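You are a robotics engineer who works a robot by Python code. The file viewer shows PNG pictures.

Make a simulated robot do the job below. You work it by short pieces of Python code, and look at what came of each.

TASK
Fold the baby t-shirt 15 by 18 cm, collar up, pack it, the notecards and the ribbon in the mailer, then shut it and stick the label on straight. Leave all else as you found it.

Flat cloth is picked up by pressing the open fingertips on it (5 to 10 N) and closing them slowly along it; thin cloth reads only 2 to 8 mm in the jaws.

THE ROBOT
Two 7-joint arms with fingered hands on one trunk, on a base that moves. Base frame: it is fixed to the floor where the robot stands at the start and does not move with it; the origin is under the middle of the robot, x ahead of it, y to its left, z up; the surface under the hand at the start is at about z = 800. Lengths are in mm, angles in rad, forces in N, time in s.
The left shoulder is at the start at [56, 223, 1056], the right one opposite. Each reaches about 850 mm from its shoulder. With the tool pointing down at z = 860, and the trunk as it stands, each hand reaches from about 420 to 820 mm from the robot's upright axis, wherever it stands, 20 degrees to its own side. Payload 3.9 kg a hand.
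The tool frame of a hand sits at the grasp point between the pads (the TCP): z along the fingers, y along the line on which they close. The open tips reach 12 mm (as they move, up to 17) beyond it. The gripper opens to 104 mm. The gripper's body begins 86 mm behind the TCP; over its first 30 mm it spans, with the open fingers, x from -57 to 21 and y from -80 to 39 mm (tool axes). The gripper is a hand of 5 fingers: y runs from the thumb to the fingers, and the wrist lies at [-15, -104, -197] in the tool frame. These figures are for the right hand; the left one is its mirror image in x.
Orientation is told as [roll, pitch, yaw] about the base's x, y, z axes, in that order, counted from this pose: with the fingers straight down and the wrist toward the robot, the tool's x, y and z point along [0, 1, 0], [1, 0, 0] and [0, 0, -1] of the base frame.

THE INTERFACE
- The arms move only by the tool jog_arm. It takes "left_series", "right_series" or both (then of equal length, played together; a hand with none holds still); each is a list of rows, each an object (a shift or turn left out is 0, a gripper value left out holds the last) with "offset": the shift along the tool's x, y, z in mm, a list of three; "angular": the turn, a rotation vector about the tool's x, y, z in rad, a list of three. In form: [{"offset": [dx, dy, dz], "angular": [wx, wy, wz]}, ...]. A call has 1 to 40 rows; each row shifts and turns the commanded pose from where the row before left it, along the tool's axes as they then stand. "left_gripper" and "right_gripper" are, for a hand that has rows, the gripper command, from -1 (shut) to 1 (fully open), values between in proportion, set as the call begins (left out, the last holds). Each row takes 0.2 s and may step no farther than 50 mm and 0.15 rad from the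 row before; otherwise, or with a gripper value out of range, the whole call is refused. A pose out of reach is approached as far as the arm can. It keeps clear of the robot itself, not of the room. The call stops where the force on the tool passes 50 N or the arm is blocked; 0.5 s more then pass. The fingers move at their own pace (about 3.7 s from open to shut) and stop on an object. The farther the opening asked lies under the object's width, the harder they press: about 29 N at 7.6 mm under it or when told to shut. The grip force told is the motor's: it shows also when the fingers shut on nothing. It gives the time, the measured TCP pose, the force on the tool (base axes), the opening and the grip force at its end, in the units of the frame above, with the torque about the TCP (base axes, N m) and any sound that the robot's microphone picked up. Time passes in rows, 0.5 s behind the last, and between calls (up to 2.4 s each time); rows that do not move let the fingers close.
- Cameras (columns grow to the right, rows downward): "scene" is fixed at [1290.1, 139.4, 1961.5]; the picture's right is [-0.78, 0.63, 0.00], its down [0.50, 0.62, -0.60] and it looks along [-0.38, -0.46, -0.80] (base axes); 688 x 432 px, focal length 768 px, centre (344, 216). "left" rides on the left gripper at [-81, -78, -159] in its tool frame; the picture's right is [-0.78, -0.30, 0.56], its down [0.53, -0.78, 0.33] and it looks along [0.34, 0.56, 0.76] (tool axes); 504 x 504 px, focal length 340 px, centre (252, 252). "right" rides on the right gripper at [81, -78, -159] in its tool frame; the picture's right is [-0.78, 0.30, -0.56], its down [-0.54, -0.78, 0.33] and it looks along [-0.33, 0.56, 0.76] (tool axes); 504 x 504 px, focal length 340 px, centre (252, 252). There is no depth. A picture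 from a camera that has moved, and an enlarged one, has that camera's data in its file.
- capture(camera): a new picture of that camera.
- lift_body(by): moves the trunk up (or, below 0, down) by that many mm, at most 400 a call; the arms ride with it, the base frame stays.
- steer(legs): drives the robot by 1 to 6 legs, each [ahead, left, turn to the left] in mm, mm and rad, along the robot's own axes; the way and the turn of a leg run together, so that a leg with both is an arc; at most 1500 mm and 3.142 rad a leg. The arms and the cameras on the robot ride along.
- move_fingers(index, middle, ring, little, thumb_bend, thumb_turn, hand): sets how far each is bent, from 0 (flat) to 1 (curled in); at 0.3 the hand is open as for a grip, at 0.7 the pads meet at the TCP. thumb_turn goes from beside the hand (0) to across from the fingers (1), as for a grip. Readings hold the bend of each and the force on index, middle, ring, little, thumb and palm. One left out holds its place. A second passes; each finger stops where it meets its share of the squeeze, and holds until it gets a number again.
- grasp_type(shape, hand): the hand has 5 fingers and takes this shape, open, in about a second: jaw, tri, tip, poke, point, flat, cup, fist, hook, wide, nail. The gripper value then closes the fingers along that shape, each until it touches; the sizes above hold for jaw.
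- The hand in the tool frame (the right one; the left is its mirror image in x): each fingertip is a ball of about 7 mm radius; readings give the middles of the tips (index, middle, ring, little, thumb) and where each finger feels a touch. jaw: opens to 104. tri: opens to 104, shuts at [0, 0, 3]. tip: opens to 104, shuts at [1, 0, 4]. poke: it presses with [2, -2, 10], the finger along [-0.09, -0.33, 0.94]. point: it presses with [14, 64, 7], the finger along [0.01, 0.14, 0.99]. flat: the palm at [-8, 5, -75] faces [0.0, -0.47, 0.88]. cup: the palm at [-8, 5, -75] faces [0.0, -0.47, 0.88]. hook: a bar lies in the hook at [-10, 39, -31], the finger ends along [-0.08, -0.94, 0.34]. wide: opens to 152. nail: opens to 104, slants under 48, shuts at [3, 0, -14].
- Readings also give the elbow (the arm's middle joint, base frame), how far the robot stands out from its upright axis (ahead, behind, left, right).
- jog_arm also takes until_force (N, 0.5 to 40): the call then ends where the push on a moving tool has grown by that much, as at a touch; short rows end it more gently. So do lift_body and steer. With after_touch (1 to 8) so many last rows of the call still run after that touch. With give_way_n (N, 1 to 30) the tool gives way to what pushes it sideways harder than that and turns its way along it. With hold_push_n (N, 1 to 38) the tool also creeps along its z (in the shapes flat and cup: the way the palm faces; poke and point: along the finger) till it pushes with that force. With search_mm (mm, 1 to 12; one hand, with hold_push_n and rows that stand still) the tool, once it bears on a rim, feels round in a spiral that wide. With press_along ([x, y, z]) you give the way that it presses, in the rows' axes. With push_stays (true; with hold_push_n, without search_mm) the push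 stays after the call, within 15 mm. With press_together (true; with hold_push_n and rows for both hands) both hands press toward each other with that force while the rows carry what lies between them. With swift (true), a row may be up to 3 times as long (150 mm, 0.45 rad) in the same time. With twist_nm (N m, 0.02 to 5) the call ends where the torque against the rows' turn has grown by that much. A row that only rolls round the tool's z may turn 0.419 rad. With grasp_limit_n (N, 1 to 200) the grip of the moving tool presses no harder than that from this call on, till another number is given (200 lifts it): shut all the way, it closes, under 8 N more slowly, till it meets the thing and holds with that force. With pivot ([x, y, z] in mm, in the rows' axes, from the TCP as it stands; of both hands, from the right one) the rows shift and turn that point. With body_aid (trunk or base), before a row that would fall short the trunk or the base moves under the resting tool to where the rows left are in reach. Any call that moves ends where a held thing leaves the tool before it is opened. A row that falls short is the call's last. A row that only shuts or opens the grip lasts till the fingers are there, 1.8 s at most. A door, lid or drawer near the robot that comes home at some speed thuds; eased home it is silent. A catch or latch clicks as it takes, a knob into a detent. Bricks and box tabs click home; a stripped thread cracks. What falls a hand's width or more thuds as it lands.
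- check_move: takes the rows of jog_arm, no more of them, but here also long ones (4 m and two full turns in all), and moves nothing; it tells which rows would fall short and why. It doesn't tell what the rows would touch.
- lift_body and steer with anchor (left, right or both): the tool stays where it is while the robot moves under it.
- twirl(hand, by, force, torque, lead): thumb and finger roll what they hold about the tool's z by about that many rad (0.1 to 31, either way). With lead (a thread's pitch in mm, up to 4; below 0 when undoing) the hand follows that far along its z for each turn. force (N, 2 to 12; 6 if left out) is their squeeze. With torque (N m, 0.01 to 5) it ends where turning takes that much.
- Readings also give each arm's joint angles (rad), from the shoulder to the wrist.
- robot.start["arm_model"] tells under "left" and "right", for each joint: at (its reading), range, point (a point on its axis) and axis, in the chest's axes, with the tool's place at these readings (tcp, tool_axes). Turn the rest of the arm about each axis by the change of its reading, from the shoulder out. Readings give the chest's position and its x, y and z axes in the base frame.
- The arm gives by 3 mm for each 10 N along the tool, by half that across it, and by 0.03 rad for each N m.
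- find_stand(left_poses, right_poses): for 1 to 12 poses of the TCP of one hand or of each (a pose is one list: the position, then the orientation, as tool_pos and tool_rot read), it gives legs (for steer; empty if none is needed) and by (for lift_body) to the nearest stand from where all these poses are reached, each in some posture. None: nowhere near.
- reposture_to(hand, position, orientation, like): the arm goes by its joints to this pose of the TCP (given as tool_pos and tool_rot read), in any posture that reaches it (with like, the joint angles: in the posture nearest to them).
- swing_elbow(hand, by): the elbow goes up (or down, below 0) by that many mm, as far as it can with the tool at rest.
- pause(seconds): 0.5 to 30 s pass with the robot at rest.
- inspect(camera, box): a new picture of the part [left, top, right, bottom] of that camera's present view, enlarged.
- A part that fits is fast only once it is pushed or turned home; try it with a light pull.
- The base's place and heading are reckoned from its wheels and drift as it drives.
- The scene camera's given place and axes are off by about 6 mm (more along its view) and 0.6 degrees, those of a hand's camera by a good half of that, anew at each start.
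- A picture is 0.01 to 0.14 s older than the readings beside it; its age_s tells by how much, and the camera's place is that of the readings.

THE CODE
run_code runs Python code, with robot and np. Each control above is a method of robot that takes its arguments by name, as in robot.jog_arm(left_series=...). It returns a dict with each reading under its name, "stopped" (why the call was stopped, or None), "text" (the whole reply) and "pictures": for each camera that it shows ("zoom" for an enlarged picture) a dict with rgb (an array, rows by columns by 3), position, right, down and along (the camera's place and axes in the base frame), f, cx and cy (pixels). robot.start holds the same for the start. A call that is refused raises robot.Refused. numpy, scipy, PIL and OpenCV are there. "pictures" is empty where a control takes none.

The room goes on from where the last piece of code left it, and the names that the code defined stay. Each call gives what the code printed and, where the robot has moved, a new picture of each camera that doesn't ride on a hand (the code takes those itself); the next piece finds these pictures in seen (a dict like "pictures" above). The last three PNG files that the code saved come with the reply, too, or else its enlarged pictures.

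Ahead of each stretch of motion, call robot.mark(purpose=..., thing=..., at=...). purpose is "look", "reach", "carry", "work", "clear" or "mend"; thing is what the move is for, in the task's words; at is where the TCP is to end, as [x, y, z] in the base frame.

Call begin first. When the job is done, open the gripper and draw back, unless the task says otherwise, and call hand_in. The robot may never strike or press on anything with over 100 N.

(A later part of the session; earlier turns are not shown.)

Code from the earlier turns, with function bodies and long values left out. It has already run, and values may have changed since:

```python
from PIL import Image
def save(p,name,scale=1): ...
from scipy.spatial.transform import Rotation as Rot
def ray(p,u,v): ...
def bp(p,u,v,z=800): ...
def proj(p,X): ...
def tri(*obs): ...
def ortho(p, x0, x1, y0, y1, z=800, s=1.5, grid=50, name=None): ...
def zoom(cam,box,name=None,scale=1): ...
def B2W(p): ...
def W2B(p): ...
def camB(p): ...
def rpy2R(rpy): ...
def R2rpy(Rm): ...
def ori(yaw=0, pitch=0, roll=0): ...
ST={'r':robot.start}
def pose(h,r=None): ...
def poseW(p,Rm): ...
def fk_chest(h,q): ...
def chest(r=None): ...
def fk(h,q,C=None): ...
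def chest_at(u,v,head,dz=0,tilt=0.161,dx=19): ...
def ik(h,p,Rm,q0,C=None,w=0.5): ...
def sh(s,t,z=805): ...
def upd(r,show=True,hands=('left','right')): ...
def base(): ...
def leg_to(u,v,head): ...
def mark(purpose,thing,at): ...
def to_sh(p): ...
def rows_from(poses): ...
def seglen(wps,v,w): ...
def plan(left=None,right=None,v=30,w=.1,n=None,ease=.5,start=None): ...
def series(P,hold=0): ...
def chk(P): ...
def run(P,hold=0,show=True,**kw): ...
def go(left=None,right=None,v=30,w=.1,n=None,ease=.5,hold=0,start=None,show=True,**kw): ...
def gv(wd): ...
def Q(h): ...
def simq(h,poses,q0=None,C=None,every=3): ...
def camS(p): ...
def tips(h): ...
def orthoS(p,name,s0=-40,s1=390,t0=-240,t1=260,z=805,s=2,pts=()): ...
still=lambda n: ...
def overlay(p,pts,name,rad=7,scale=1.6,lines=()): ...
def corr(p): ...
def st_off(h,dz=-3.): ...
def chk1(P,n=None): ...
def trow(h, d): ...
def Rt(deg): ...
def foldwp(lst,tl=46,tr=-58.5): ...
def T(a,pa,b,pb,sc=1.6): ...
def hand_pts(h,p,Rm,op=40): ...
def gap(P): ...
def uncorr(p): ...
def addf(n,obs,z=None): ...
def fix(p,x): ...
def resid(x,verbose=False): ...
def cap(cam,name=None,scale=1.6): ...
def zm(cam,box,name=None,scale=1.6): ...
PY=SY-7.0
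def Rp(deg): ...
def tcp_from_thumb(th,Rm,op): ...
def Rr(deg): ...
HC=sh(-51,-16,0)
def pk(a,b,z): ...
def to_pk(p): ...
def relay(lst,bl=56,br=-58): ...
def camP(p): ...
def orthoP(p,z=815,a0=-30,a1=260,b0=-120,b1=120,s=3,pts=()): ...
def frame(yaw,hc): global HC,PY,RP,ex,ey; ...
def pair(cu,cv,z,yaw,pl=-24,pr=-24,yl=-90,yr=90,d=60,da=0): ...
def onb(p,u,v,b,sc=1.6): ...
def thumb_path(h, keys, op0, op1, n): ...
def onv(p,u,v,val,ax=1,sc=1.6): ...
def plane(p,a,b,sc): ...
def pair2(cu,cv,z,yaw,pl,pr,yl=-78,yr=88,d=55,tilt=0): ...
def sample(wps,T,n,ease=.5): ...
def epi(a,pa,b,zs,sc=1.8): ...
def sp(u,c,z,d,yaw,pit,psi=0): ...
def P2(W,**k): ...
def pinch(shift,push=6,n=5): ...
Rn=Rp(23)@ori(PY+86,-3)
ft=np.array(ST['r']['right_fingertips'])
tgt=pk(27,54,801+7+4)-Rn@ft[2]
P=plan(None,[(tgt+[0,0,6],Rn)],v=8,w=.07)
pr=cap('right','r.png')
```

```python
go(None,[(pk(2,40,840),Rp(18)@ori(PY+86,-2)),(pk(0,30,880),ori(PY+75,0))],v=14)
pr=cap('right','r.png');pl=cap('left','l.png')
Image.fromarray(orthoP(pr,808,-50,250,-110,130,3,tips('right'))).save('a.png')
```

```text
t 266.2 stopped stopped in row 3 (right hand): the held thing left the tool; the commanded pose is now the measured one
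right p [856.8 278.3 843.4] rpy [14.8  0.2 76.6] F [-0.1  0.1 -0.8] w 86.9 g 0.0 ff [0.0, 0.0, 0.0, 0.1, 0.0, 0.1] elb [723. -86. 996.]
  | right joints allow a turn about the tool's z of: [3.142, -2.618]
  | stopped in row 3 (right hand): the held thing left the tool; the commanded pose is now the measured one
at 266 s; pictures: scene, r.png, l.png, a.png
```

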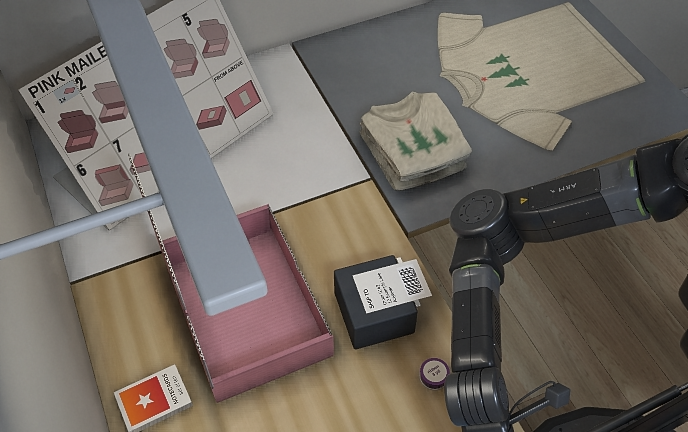

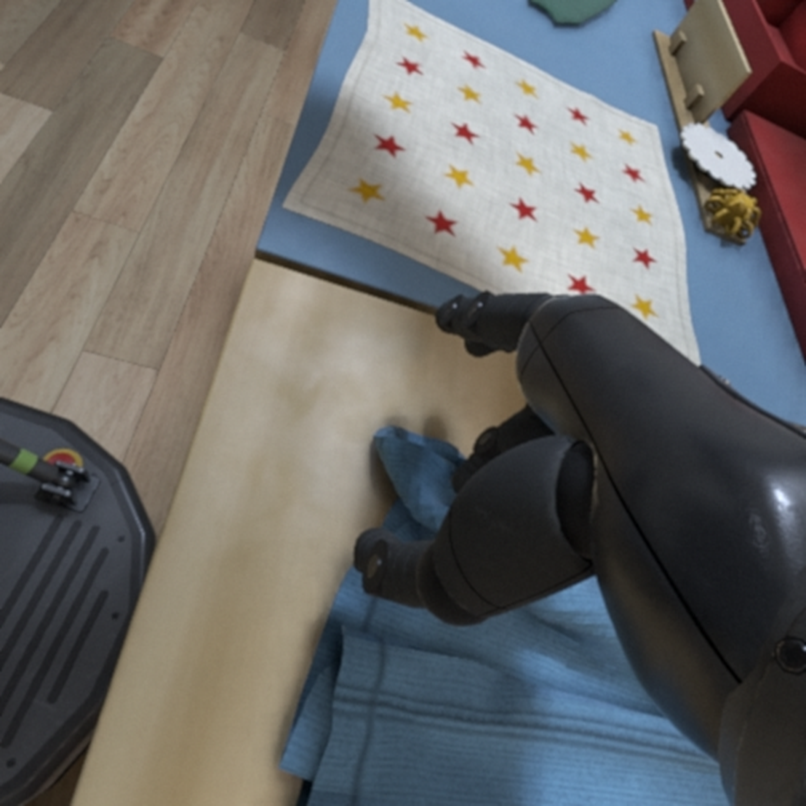

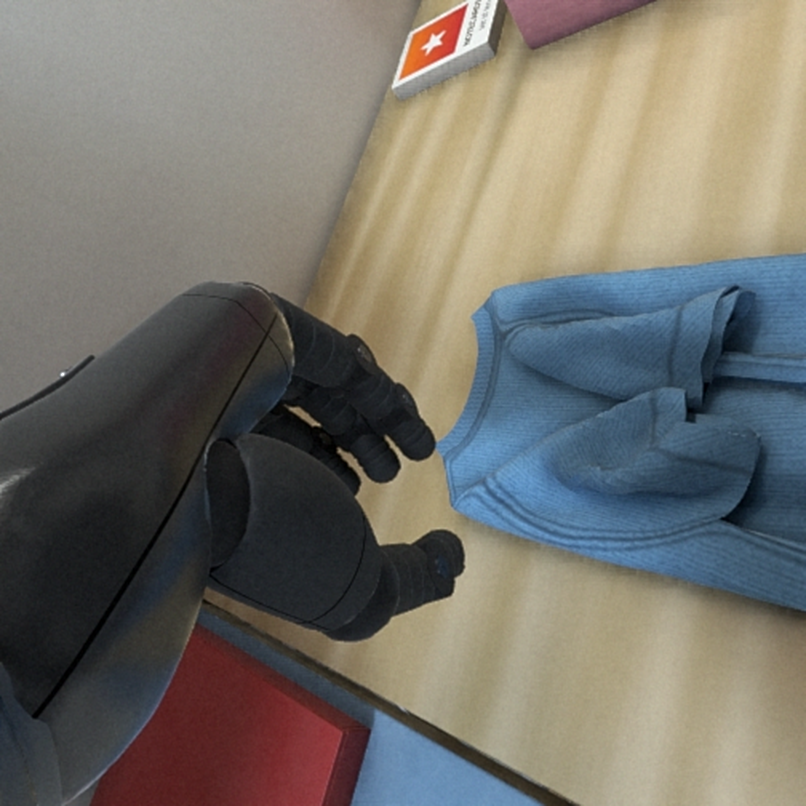

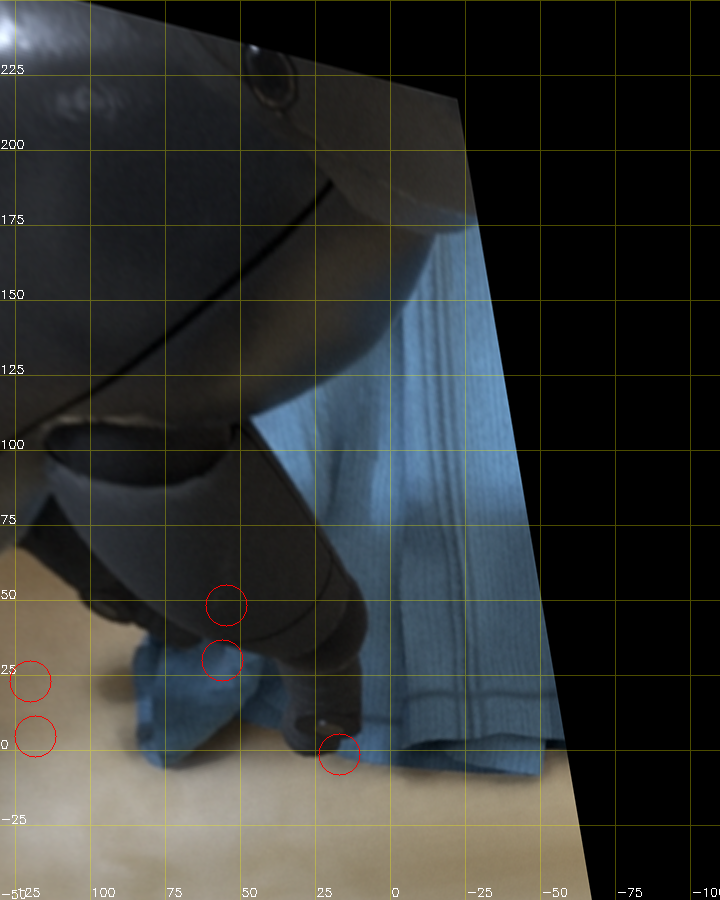

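```python
P=plan(None,[(pk(5,15,885),ori(PY+62,0)),(pk(25,-25,920),ori(PY+40,0))],v=16)
if chk1(P):
    run(P,right_gripper=gv(26))
pr=cap('right','r.png')
Image.fromarray(orthoP(pr,808,-50,350,-110,130,2.3)).save('a.png')
zr=zm('right',[0,150,260,410],'l.png',1.8)
```

```text
check: every row is in reach
t 268.4 stopped None
right p [873.5 212.5 920. ] rpy [-0.1 -0.3 33.5] F [-0.2 -0.1 -0.3] w 28.0 g 0.2 ff [0.1, 0.0, 0.1, 0.0, 0.1, 0.0] elb [ 706. -133. 1020.]
  | right joints allow a turn about the tool's z of: [2.094, -3.665]
at 268 s; pictures: scene, r.png, a.png, l.png
```

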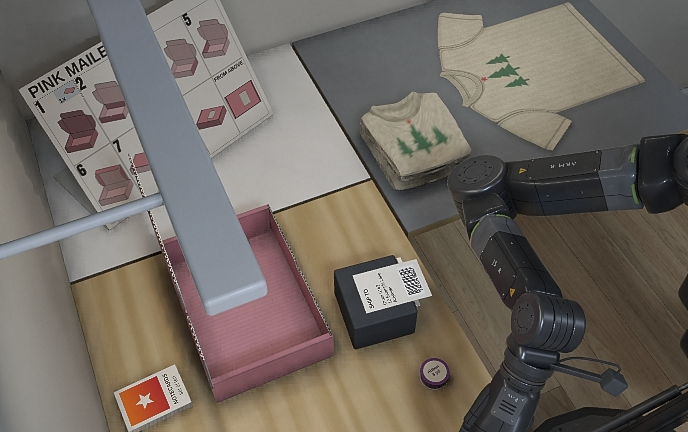

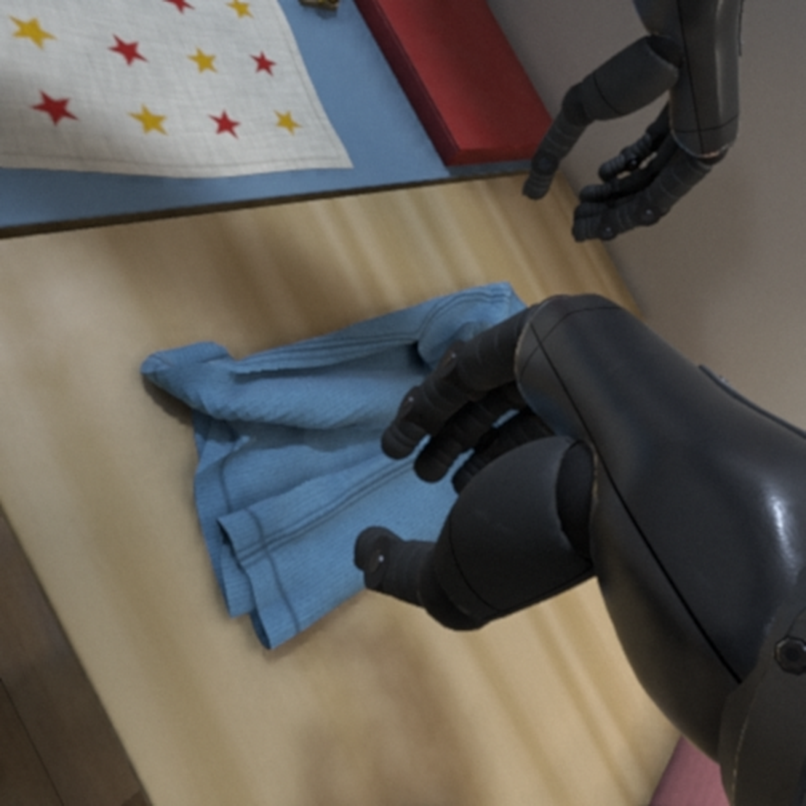

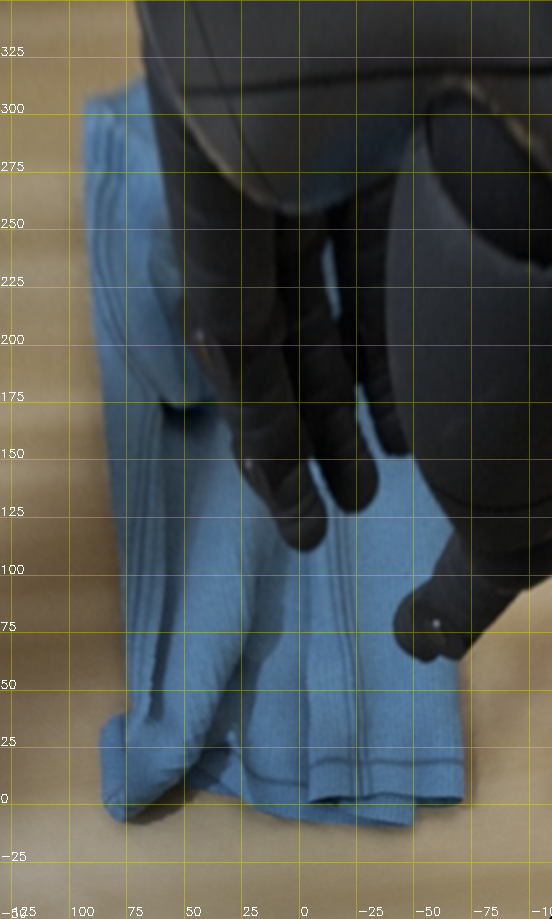

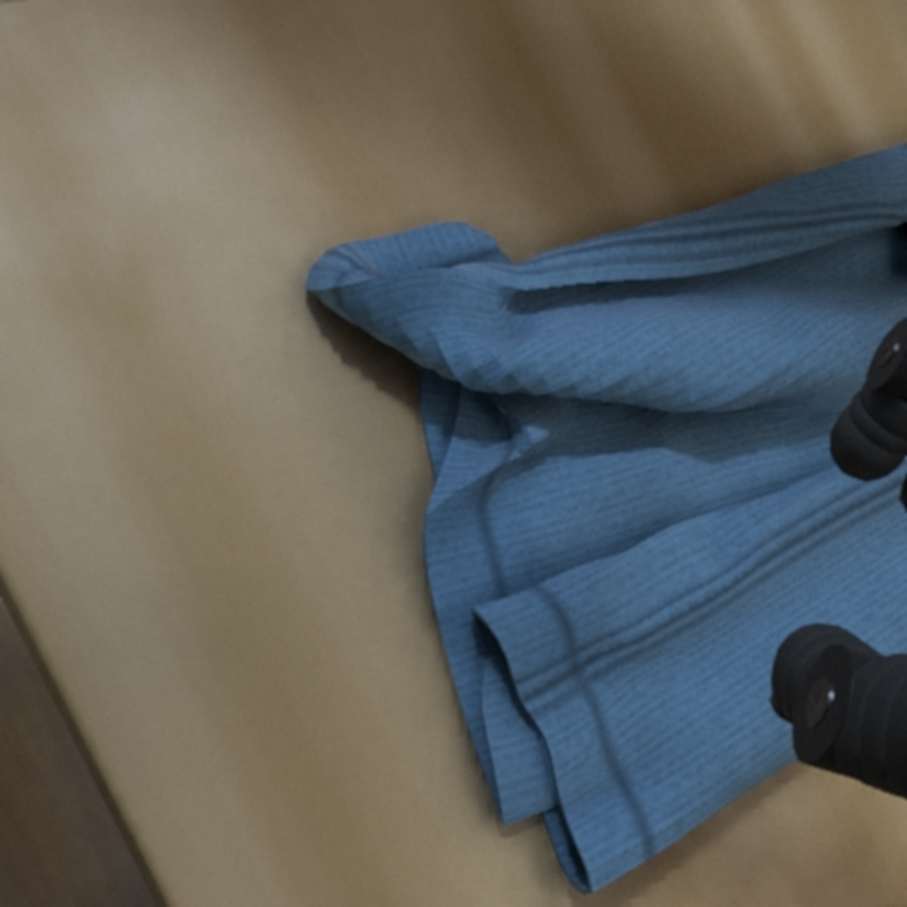

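```python
o=pk(-4,2,0); frame(-3.1,o[:2]); print(HC)
def oL(y,p,r): return ori(PY-y,p)@Rot.from_euler('y',np.radians(-r)).as_matrix()
def oR(y,p,r): return ori(PY+y,p)@Rot.from_euler('y',np.radians(r)).as_matrix()
for r_ in (10,-10):
    print(r_,(oR(0,0,r_)@[0,0,-1]).round(2),(oL(0,0,r_)@[0,0,-1]).round(2))
for y,r_ in[(15,12),(20,10),(25,8),(30,6),(35,8)]:
    for s in(1,-1):
        print(y,s*r_,gap({'left':[(pk(295,60,815),oL(y,0,s*r_))],'right':[(pk(308,-57,815),oR(y,0,s*r_))]}),end='; ')
    print()
pl=cap('left')
Image.fromarray(orthoP(pl,810,130,380,-110,130,3.5)).save('a.png')
```

```text
[847.26 243.45   0.  ]
10 [-0.01 -0.17  0.98] [0.01 0.17 0.98]
-10 [0.01 0.17 0.98] [-0.01 -0.17  0.98]
15 12 [21.]; 15 -12 [-11.]; 
20 10 [25.]; 20 -10 [-14.]; 
25 8 [31.]; 25 -8 [-35.]; 
30 6 [37.]; 30 -6 [-18.]; 
35 8 [46.]; 35 -8 [-7.];
at 268 s; pictures: a.png
```

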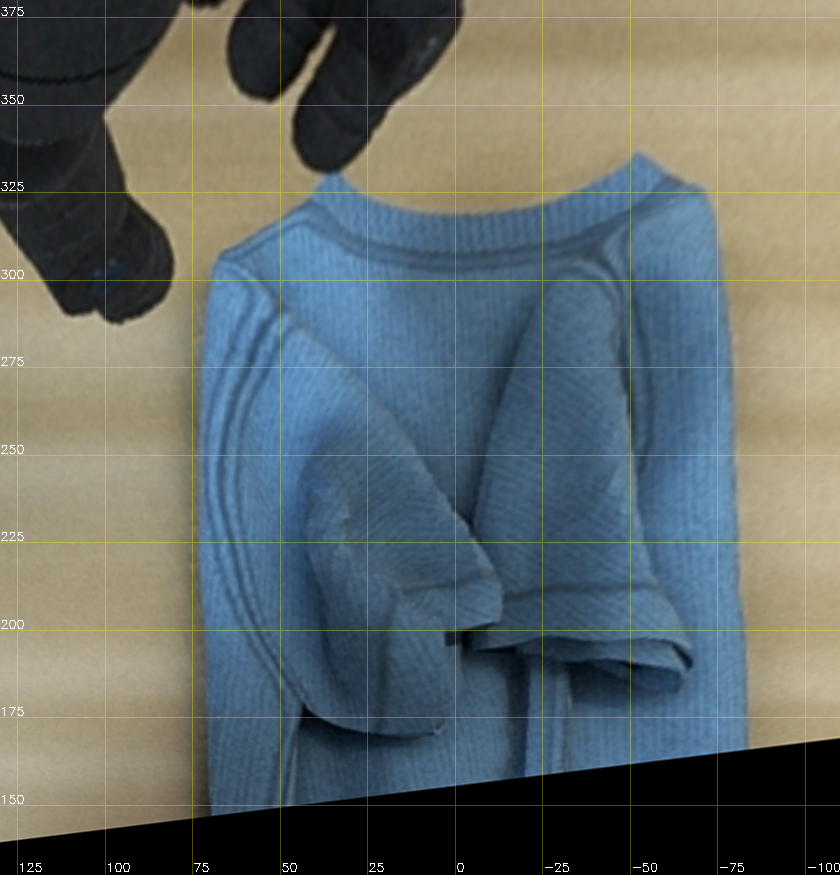

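```python
RL=oL(20,0,10);RR=oR(20,0,10)
aL=pk(306,53,845);aR=pk(322,-55,845)
P=plan([(pk(280,78,890),oL(30,-2,6)),(aL,RL)],[(pk(220,-72,905),oR(30,0,6)),(aR,RR)],v=26)
print(gap(P)); simq('left',P['left'],every=20);simq('right',P['right'],every=20)
if chk1(P) and gap(P).min()>12:
    mark('work','baby t-shirt',aL)
    run(P)
    pl=cap('left','l.png');pr=cap('right','r.png')
    Image.fromarray(np.hstack([orthoP(pl,810,200,380,-110,110,3,tips('left')),orthoP(pr,810,200,380,-110,110,3,tips('right'))])).save('a.png')
```

```text
[ 98.  95.  93.  92.  94.  98. 103.  95.  82.  68.  52.  38.  26.  17.]
left 0 [1101.  307.  915.] [ 1.31  0.57 -1.24  1.36  1.32 -0.95 -0.05] 0.0 0.0 elb [ 828.  626. 1080.] wr [1039.  410. 1104.]
left 13 [1156.  280.  845.] [ 1.26  0.34 -1.27  0.99  1.11 -0.87  0.42] 0.0 0.0 elb [ 842.  554. 1056.] wr [1079.  366. 1037.]
right 0 [873. 212. 920.] [ 1.07  0.56 -1.14  2.18  0.82 -1.42  0.7 ] 0.0 0.0 elb [ 706. -132. 1021.] wr [ 794.  142. 1117.]
right 13 [1166.  171.  845.] [ 1.26  0.06 -1.01  0.59  1.1  -0.9   0.01] 0.0 0.0 elb [ 788.   17. 1057.] wr [1080.   94. 1037.]
check: every row is in reach
t 271.9 stopped None
left p [1155.6  280.5  845.3] rpy [-10.    0.  -23.1] F [ 0.3 -0.  -0.4] w 26.7 g 0.1 ff [0.0, 0.0, 0.0, 0.1, 0.0, 0.1] elb [ 840.  555. 1055.]
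right p [1165.4  170.9  842.8] rpy [10.2  0.1 16.8] F [-0.4  0.2 -0.7] w 27.7 g 0.0 ff [0.1, 0.0, 0.1, 0.0, 0.0, 0.0] elb [ 785.   14. 1054.]
  | left joints allow a turn about the tool's z of: [0.698, -1.222]
  | right joints allow a turn about the tool's z of: [0.873, -0.175]
at 272 s; pictures: scene, l.png, r.png, a.png
```

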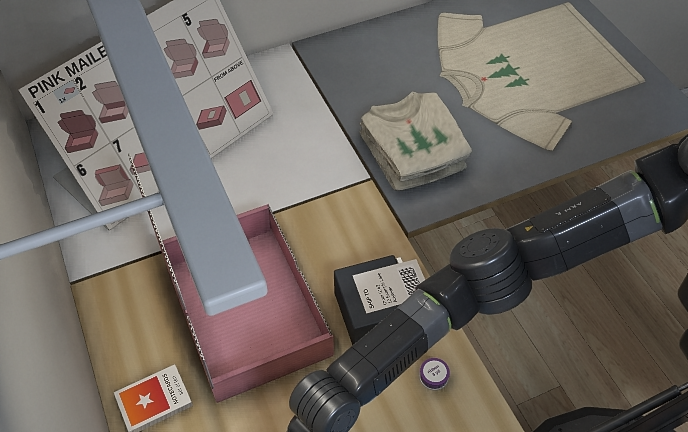

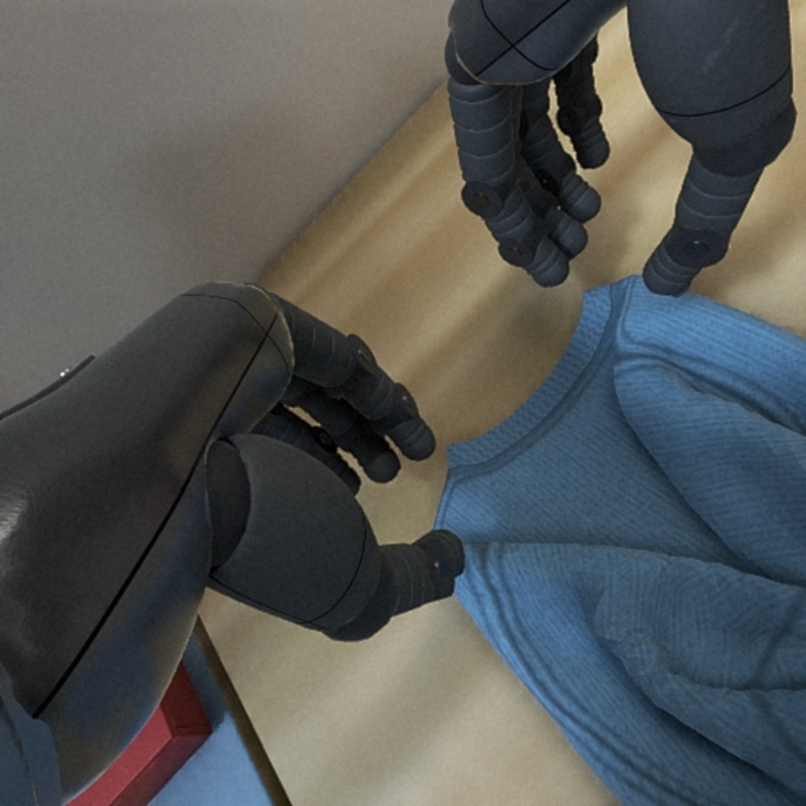

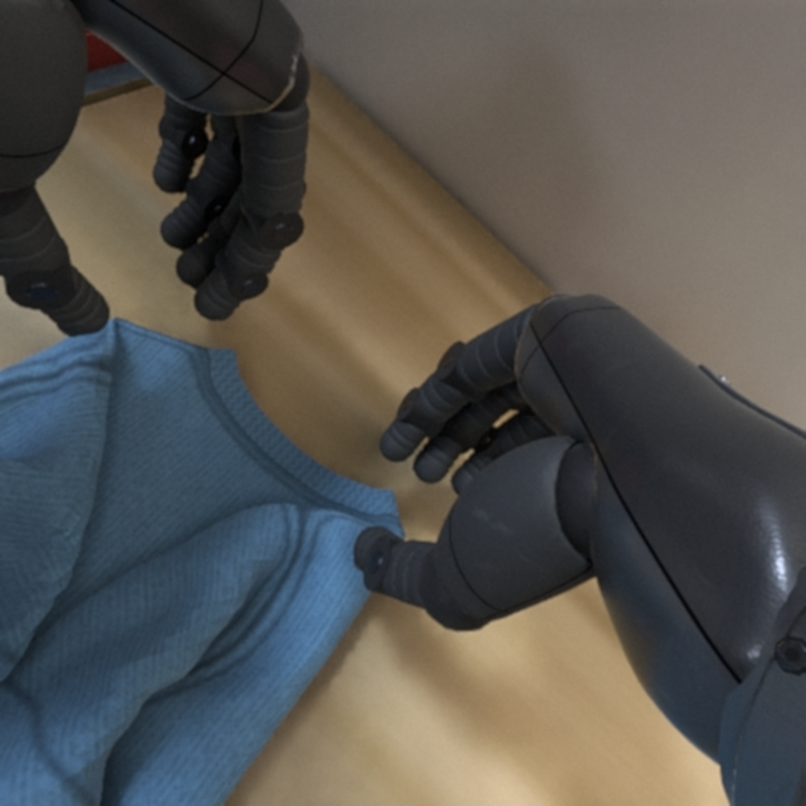

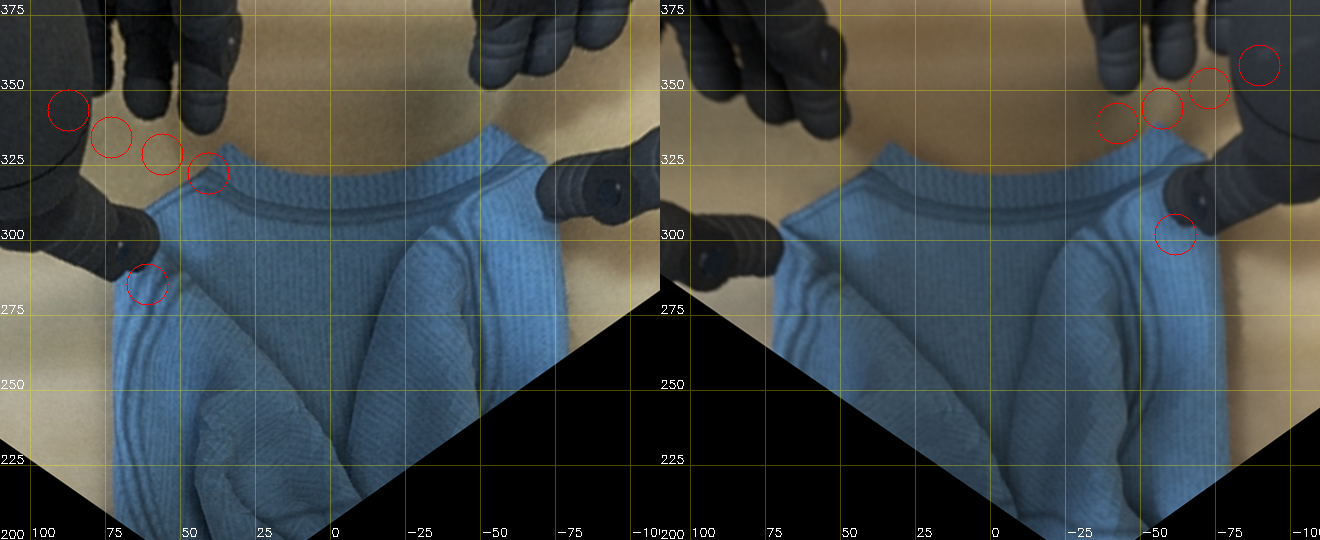

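```python
mark('work','baby t-shirt',pk(21,57,830))
go([(pk(307,52,815),RL)],[(pk(324,-55,815),RR)],v=8,show=False)
dL=RL[:,1]*[1,1,0];dR=RR[:,1]*[1,1,0]
pinch({'left':-dL*10,'right':-dR*10},push=6)
print(to_pk(pose('left')[0]),to_pk(pose('right')[0]))
go([(pk(292,56,845),RL),(pk(262,56,890),oL(22,-3,10))],[(pk(308,-58,847),RR),(pk(274,-58,897),oR(22,-3,10))],v=14,start={h:st_off(h,-2) for h in('left','right')})
pl=cap('left','l.png');pr=cap('right','r.png')
```

```text
t 274.4 stopped None
left p [1156.7  278.   813.5] rpy [-10.    0.  -23.2] F [0.4 1.1 7.3] w 24.5 g 0.0 ff [0.0, 0.0, 0.1, 0.1, 0.0, 0.0] elb [ 837.  543. 1041.]
right p [1167.   171.   814.8] rpy [10.2  0.2 16.8] F [-0.4 -0.6  5.6] w 25.8 g 0.1 ff [0.0, 0.0, 0.1, 0.0, 0.0, 0.0] elb [ 787.   36. 1052.]
  | left joints allow a turn about the tool's z of: [0.524, -1.222]
  | right joints allow a turn about the tool's z of: [0.873, 0.0]
t 276.5 stopped None
left p [1147.4  280.9  812.9] rpy [-10.   -0.2 -23.2] F [-0.5 -0.   5. ] w 0.0 g 28.9 ff [0.1, 0.7, 0.1, 0.0, 0.0, 0.1] elb [ 833.  555. 1038.]
right p [1157.2  169.   815.1] rpy [ 9.9  0.2 16.8] F [-0.2  0.3  4.9] w 0.0 g 29.0 ff [0.0, 0.0, 0.0, 0.0, 0.1, 0.0] elb [ 779.   14. 1039.]
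  | left joints allow a turn about the tool's z of: [0.698, -1.396]
  | right joints allow a turn about the tool's z of: [0.873, -0.175]
[297.68  53.6  812.9 ] [313.53 -57.58 815.1 ]
t 278.7 stopped None
left p [1111.9  285.5  889. ] rpy [ -9.9  -2.7 -25. ] F [ 0.5 -0.5  0. ] w 0.0 g 13.3 ff [0.0, 0.0, 0.0, 0.0, 0.1, 0.1] elb [ 828.  605. 1058.]
right p [1117.2  169.6  894.6] rpy [10.  -3.  18.9] F [-0.3 -0.1 -1.1] w 0.0 g 3.1 ff [0.0, 0.0, 0.0, 0.0, 0.1, 0.0] elb [ 759.  -55. 1034.]
  | left joints allow a turn about the tool's z of: [1.222, -1.92]
  | right joints allow a turn about the tool's z of: [1.571, -0.873]
at 279 s; pictures: scene, l.png, r.png
```

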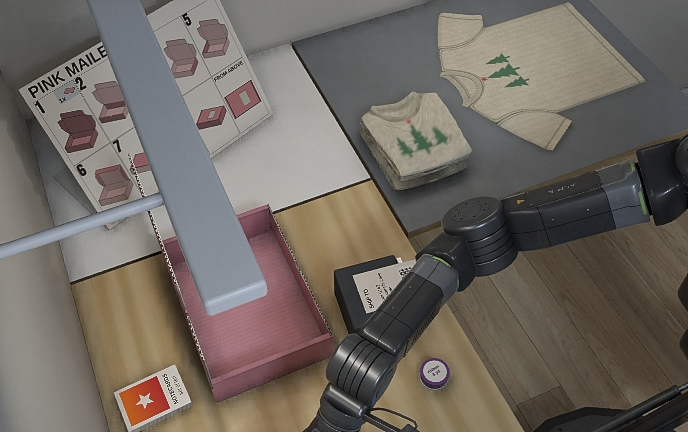

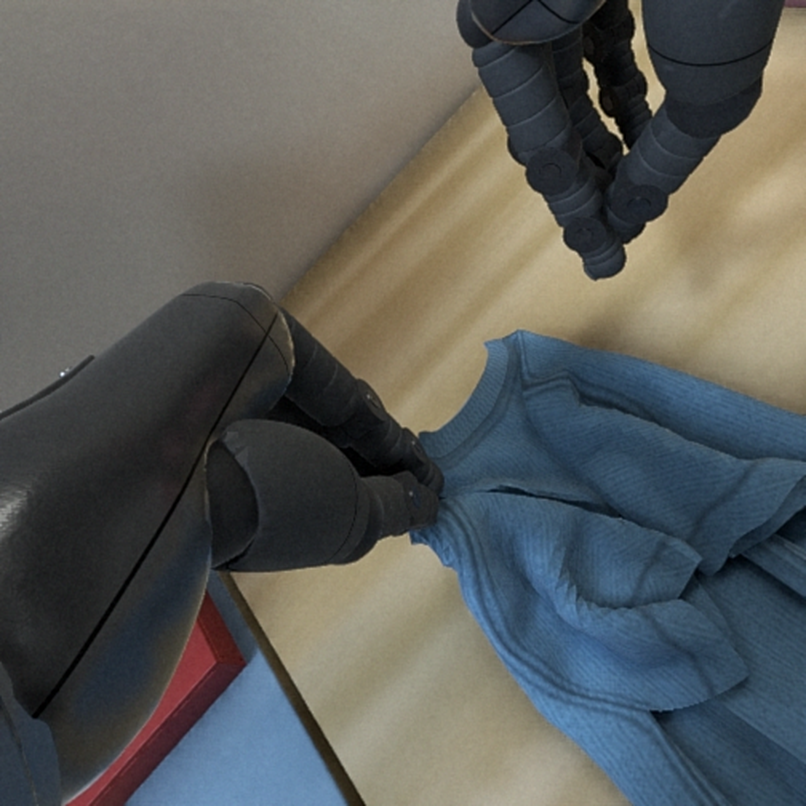

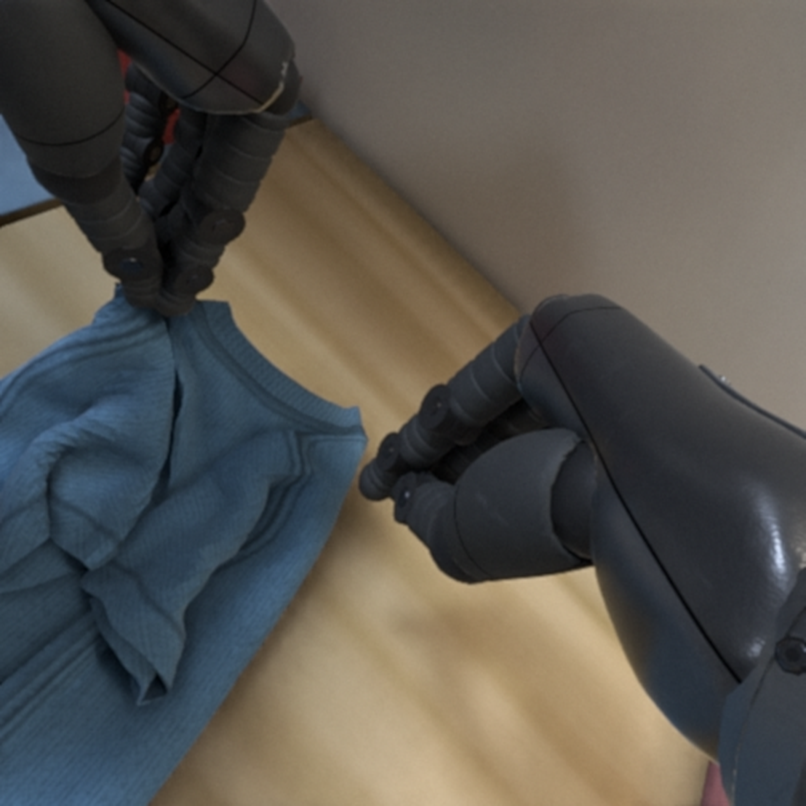

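```python
for n,a,b in[('R corner',(520,332),(367,438)),('collar R',(485,343),(357,406)),('collar L',(420,434),(228,302)),('R armhole top',(526,384),(290,432)),('R edge',(640,362),(300,600))]:
    X,r_=T(pl,a,pr,b);print(n,to_pk(X).round(0),np.round(r_,1))
print(ST['r']['left_fingertips'],ST['r']['right_fingertips'],ST['r']['left_bend'])
zl=zm('left',[210,190,370,350],'l.png',1.8)
zr=zm('right',[30,130,250,350],'r.png',1.8)
```

```text
R corner [324. -33. 827.] [1.2 1.2]
collar R [332. -17. 830.] [0.5 0.5]
collar L [283.  41. 884.] [0.4 0.4]
R armhole top [287.  -8. 845.] [1.1 1.1]
R edge [264. -63. 803.] [11.4 11.4]
[[-1.6, 5.2, 4.5], [12.0, -1.5, 3.8], [28.2, 0.1, -0.4], [43.2, 2.0, -11.8], [2.3, -2.2, 2.8]] [[7.7, 0.5, 3.9], [-11.6, 1.6, 3.0], [-26.4, 3.0, 0.3], [-44.1, 5.0, -12.3], [-1.1, 5.3, -1.6]] [0.68, 0.72, 0.72, 0.72, 0.7, 1.0]
at 279 s; pictures: l.png, r.png
```

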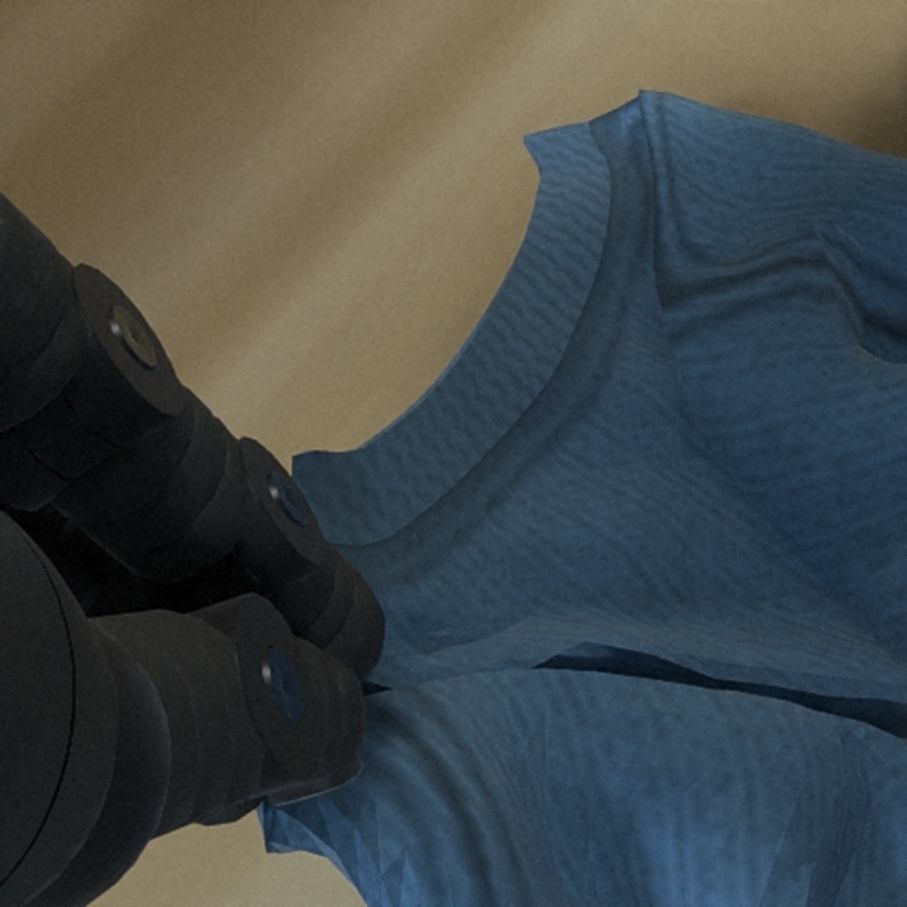

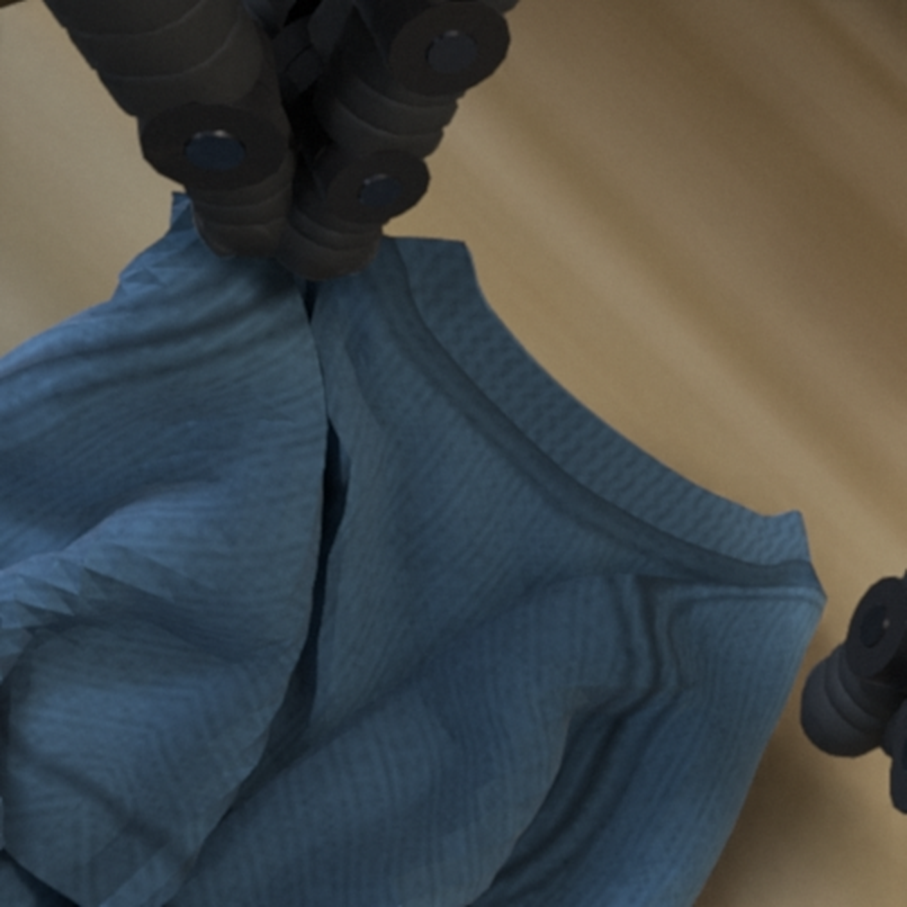

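```python
RL=oL(38,0,0);RR=oR(38,0,0)
P=plan([(pk(288,55,852),oL(32,0,4)),(pk(301,54,822),RL)],[(pk(305,-62,878),oR(32,0,4)),(pk(318,-58,852),RR)],v=12)
print(gap(P))
if chk1(P) and gap(P).min()>12:
    mark('mend','baby t-shirt',pk(301,54,822))
    run(P,right_gripper=gv(28))
    pl=cap('left','l.png');pr=cap('right','r.png')
    Image.fromarray(np.hstack([orthoP(pl,810,170,380,-110,110,3,tips('left')),orthoP(pr,810,170,380,-110,110,3,tips('right'))])).save('a.png')
```

```text
[36. 37. 38. 39. 39. 40. 40. 37.]
check: every row is in reach
t 280.8 stopped None
left p [1151.1  281.5  821.9] rpy [  0.1  -0.1 -41.2] F [0.4 0.2 0. ] w 0.0 g 12.8 ff [0.0, 0.0, 0.0, 0.0, 0.0, 0.1] elb [ 840.  546. 1051.]
right p [1162.   169.   852.7] rpy [-0.1  0.1 35.1] F [-0.  -0.3 -0.5] w 27.5 g 0.1 ff [0.1, 0.1, 0.0, 0.0, 0.1, 0.1] elb [ 790.   20. 1064.]
  | left joints allow a turn about the tool's z of: [0.524, -1.571]
  | right joints allow a turn about the tool's z of: [1.222, -0.175]
at 281 s; pictures: scene, l.png, r.png, a.png
```

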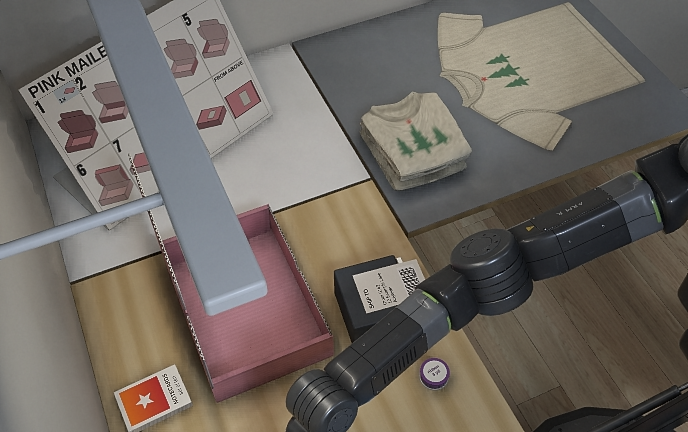

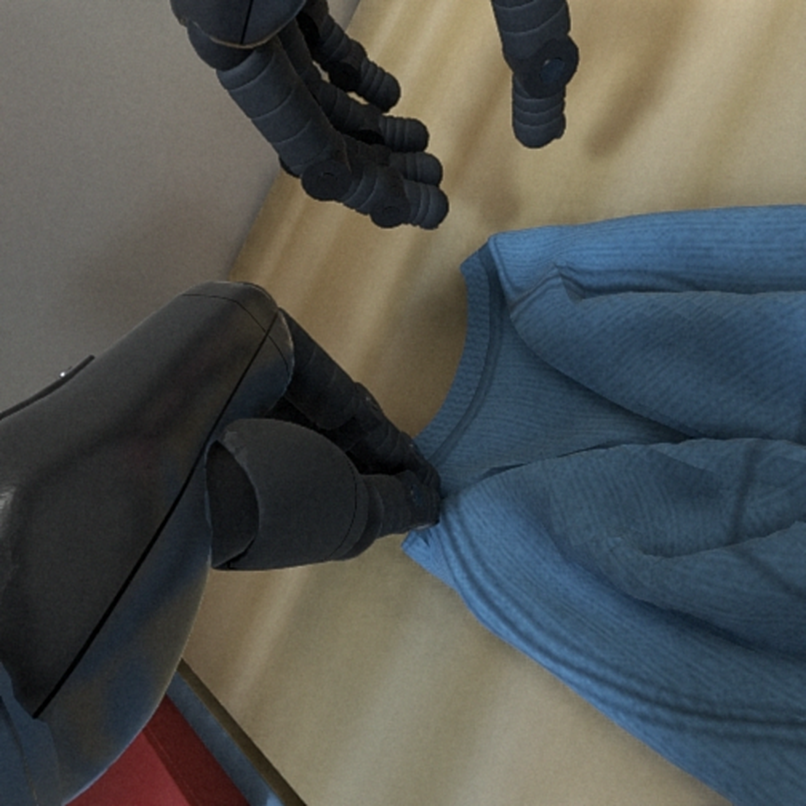

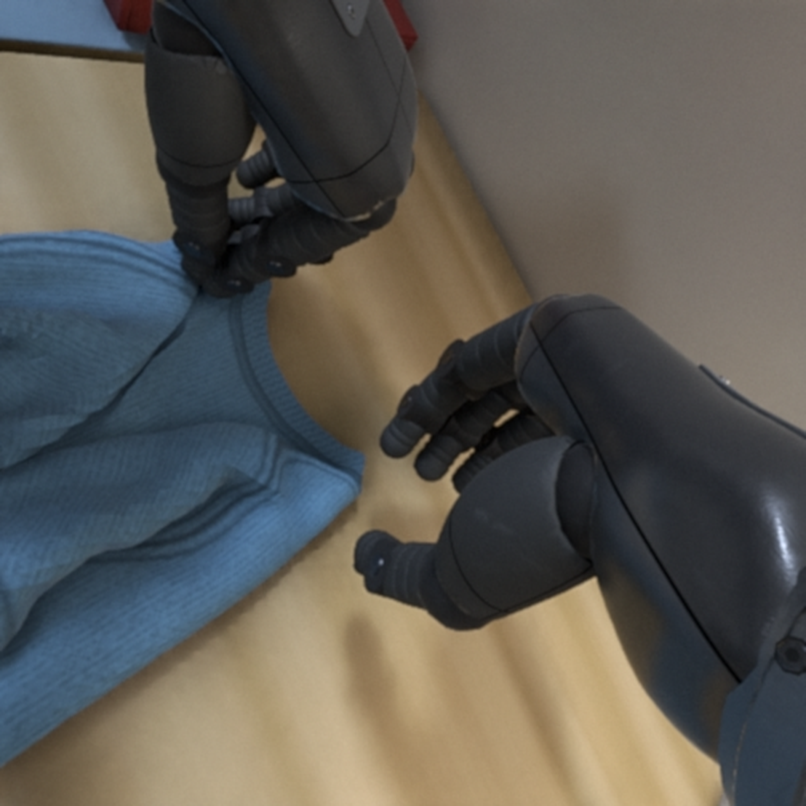

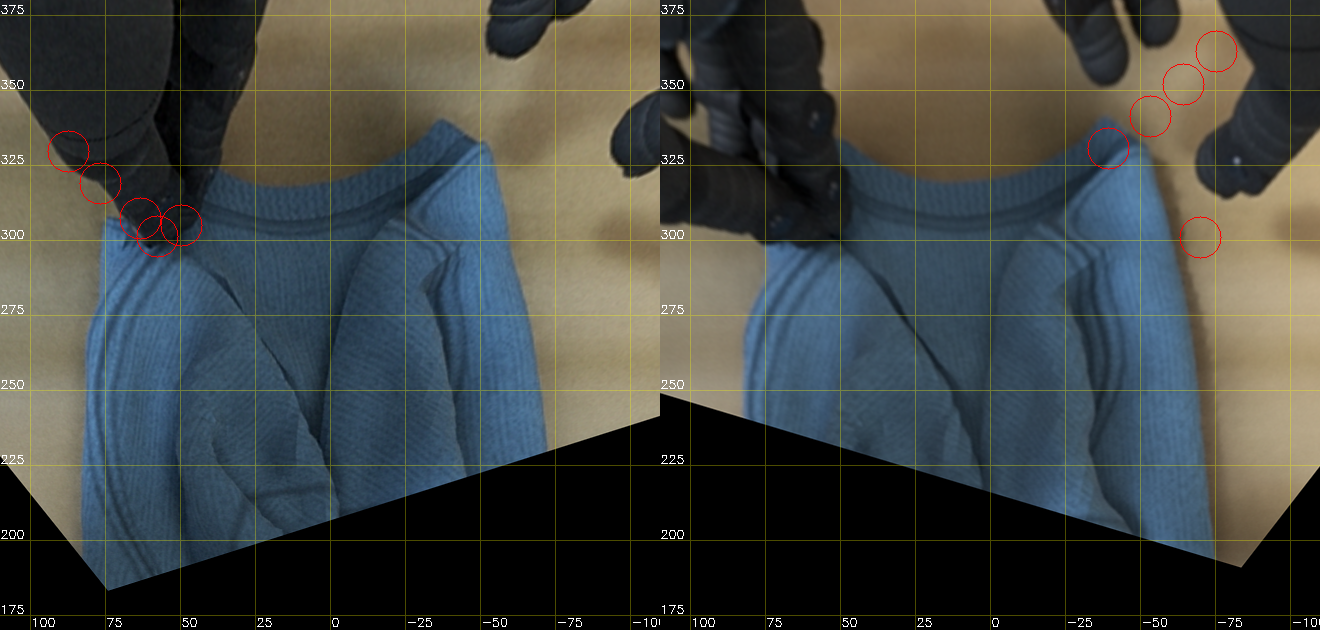

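```python
gL=pk(309,56,814);gR=pk(321,-33,814.5)
P={'left':sample([pose('left'),(pk(307,56,824),RL),(gL,RL)],[5,3],8,.2),'right':sample([pose('right'),(pk(321,-35,832),RR),(gR,RR)],[5,3],8,.2)}
print(gap(P))
if gap(P).min()>4 and chk1(P):
    run(P,left_gripper=gv(26))
    pl=cap('left','l.png');pr=cap('right','r.png')
```

```text
[37. 30. 24. 18. 13.  9.  8.  7.  6.]
check: every row is in reach
t 282.9 stopped None
left p [1158.8  282.4  815. ] rpy [  0.1  -0.2 -41.1] F [ 0.5  0.1 -0.1] w 25.4 g 0.1 ff [0.0, 0.1, 0.0, 0.1, 0.0, 0.1] elb [ 841.  536. 1049.]
right p [1167.5  193.5  815.3] rpy [ 0.2 -0.2 34.7] F [-0.5 -0.5  2.2] w 27.5 g 0.0 ff [0.0, 0.0, 0.0, 0.0, 0.0, 0.1] elb [ 794.   72. 1077.]
  | left joints allow a turn about the tool's z of: [0.349, -1.571]
  | right joints allow a turn about the tool's z of: [0.0, 0.0]
at 283 s; pictures: scene, l.png, r.png
```

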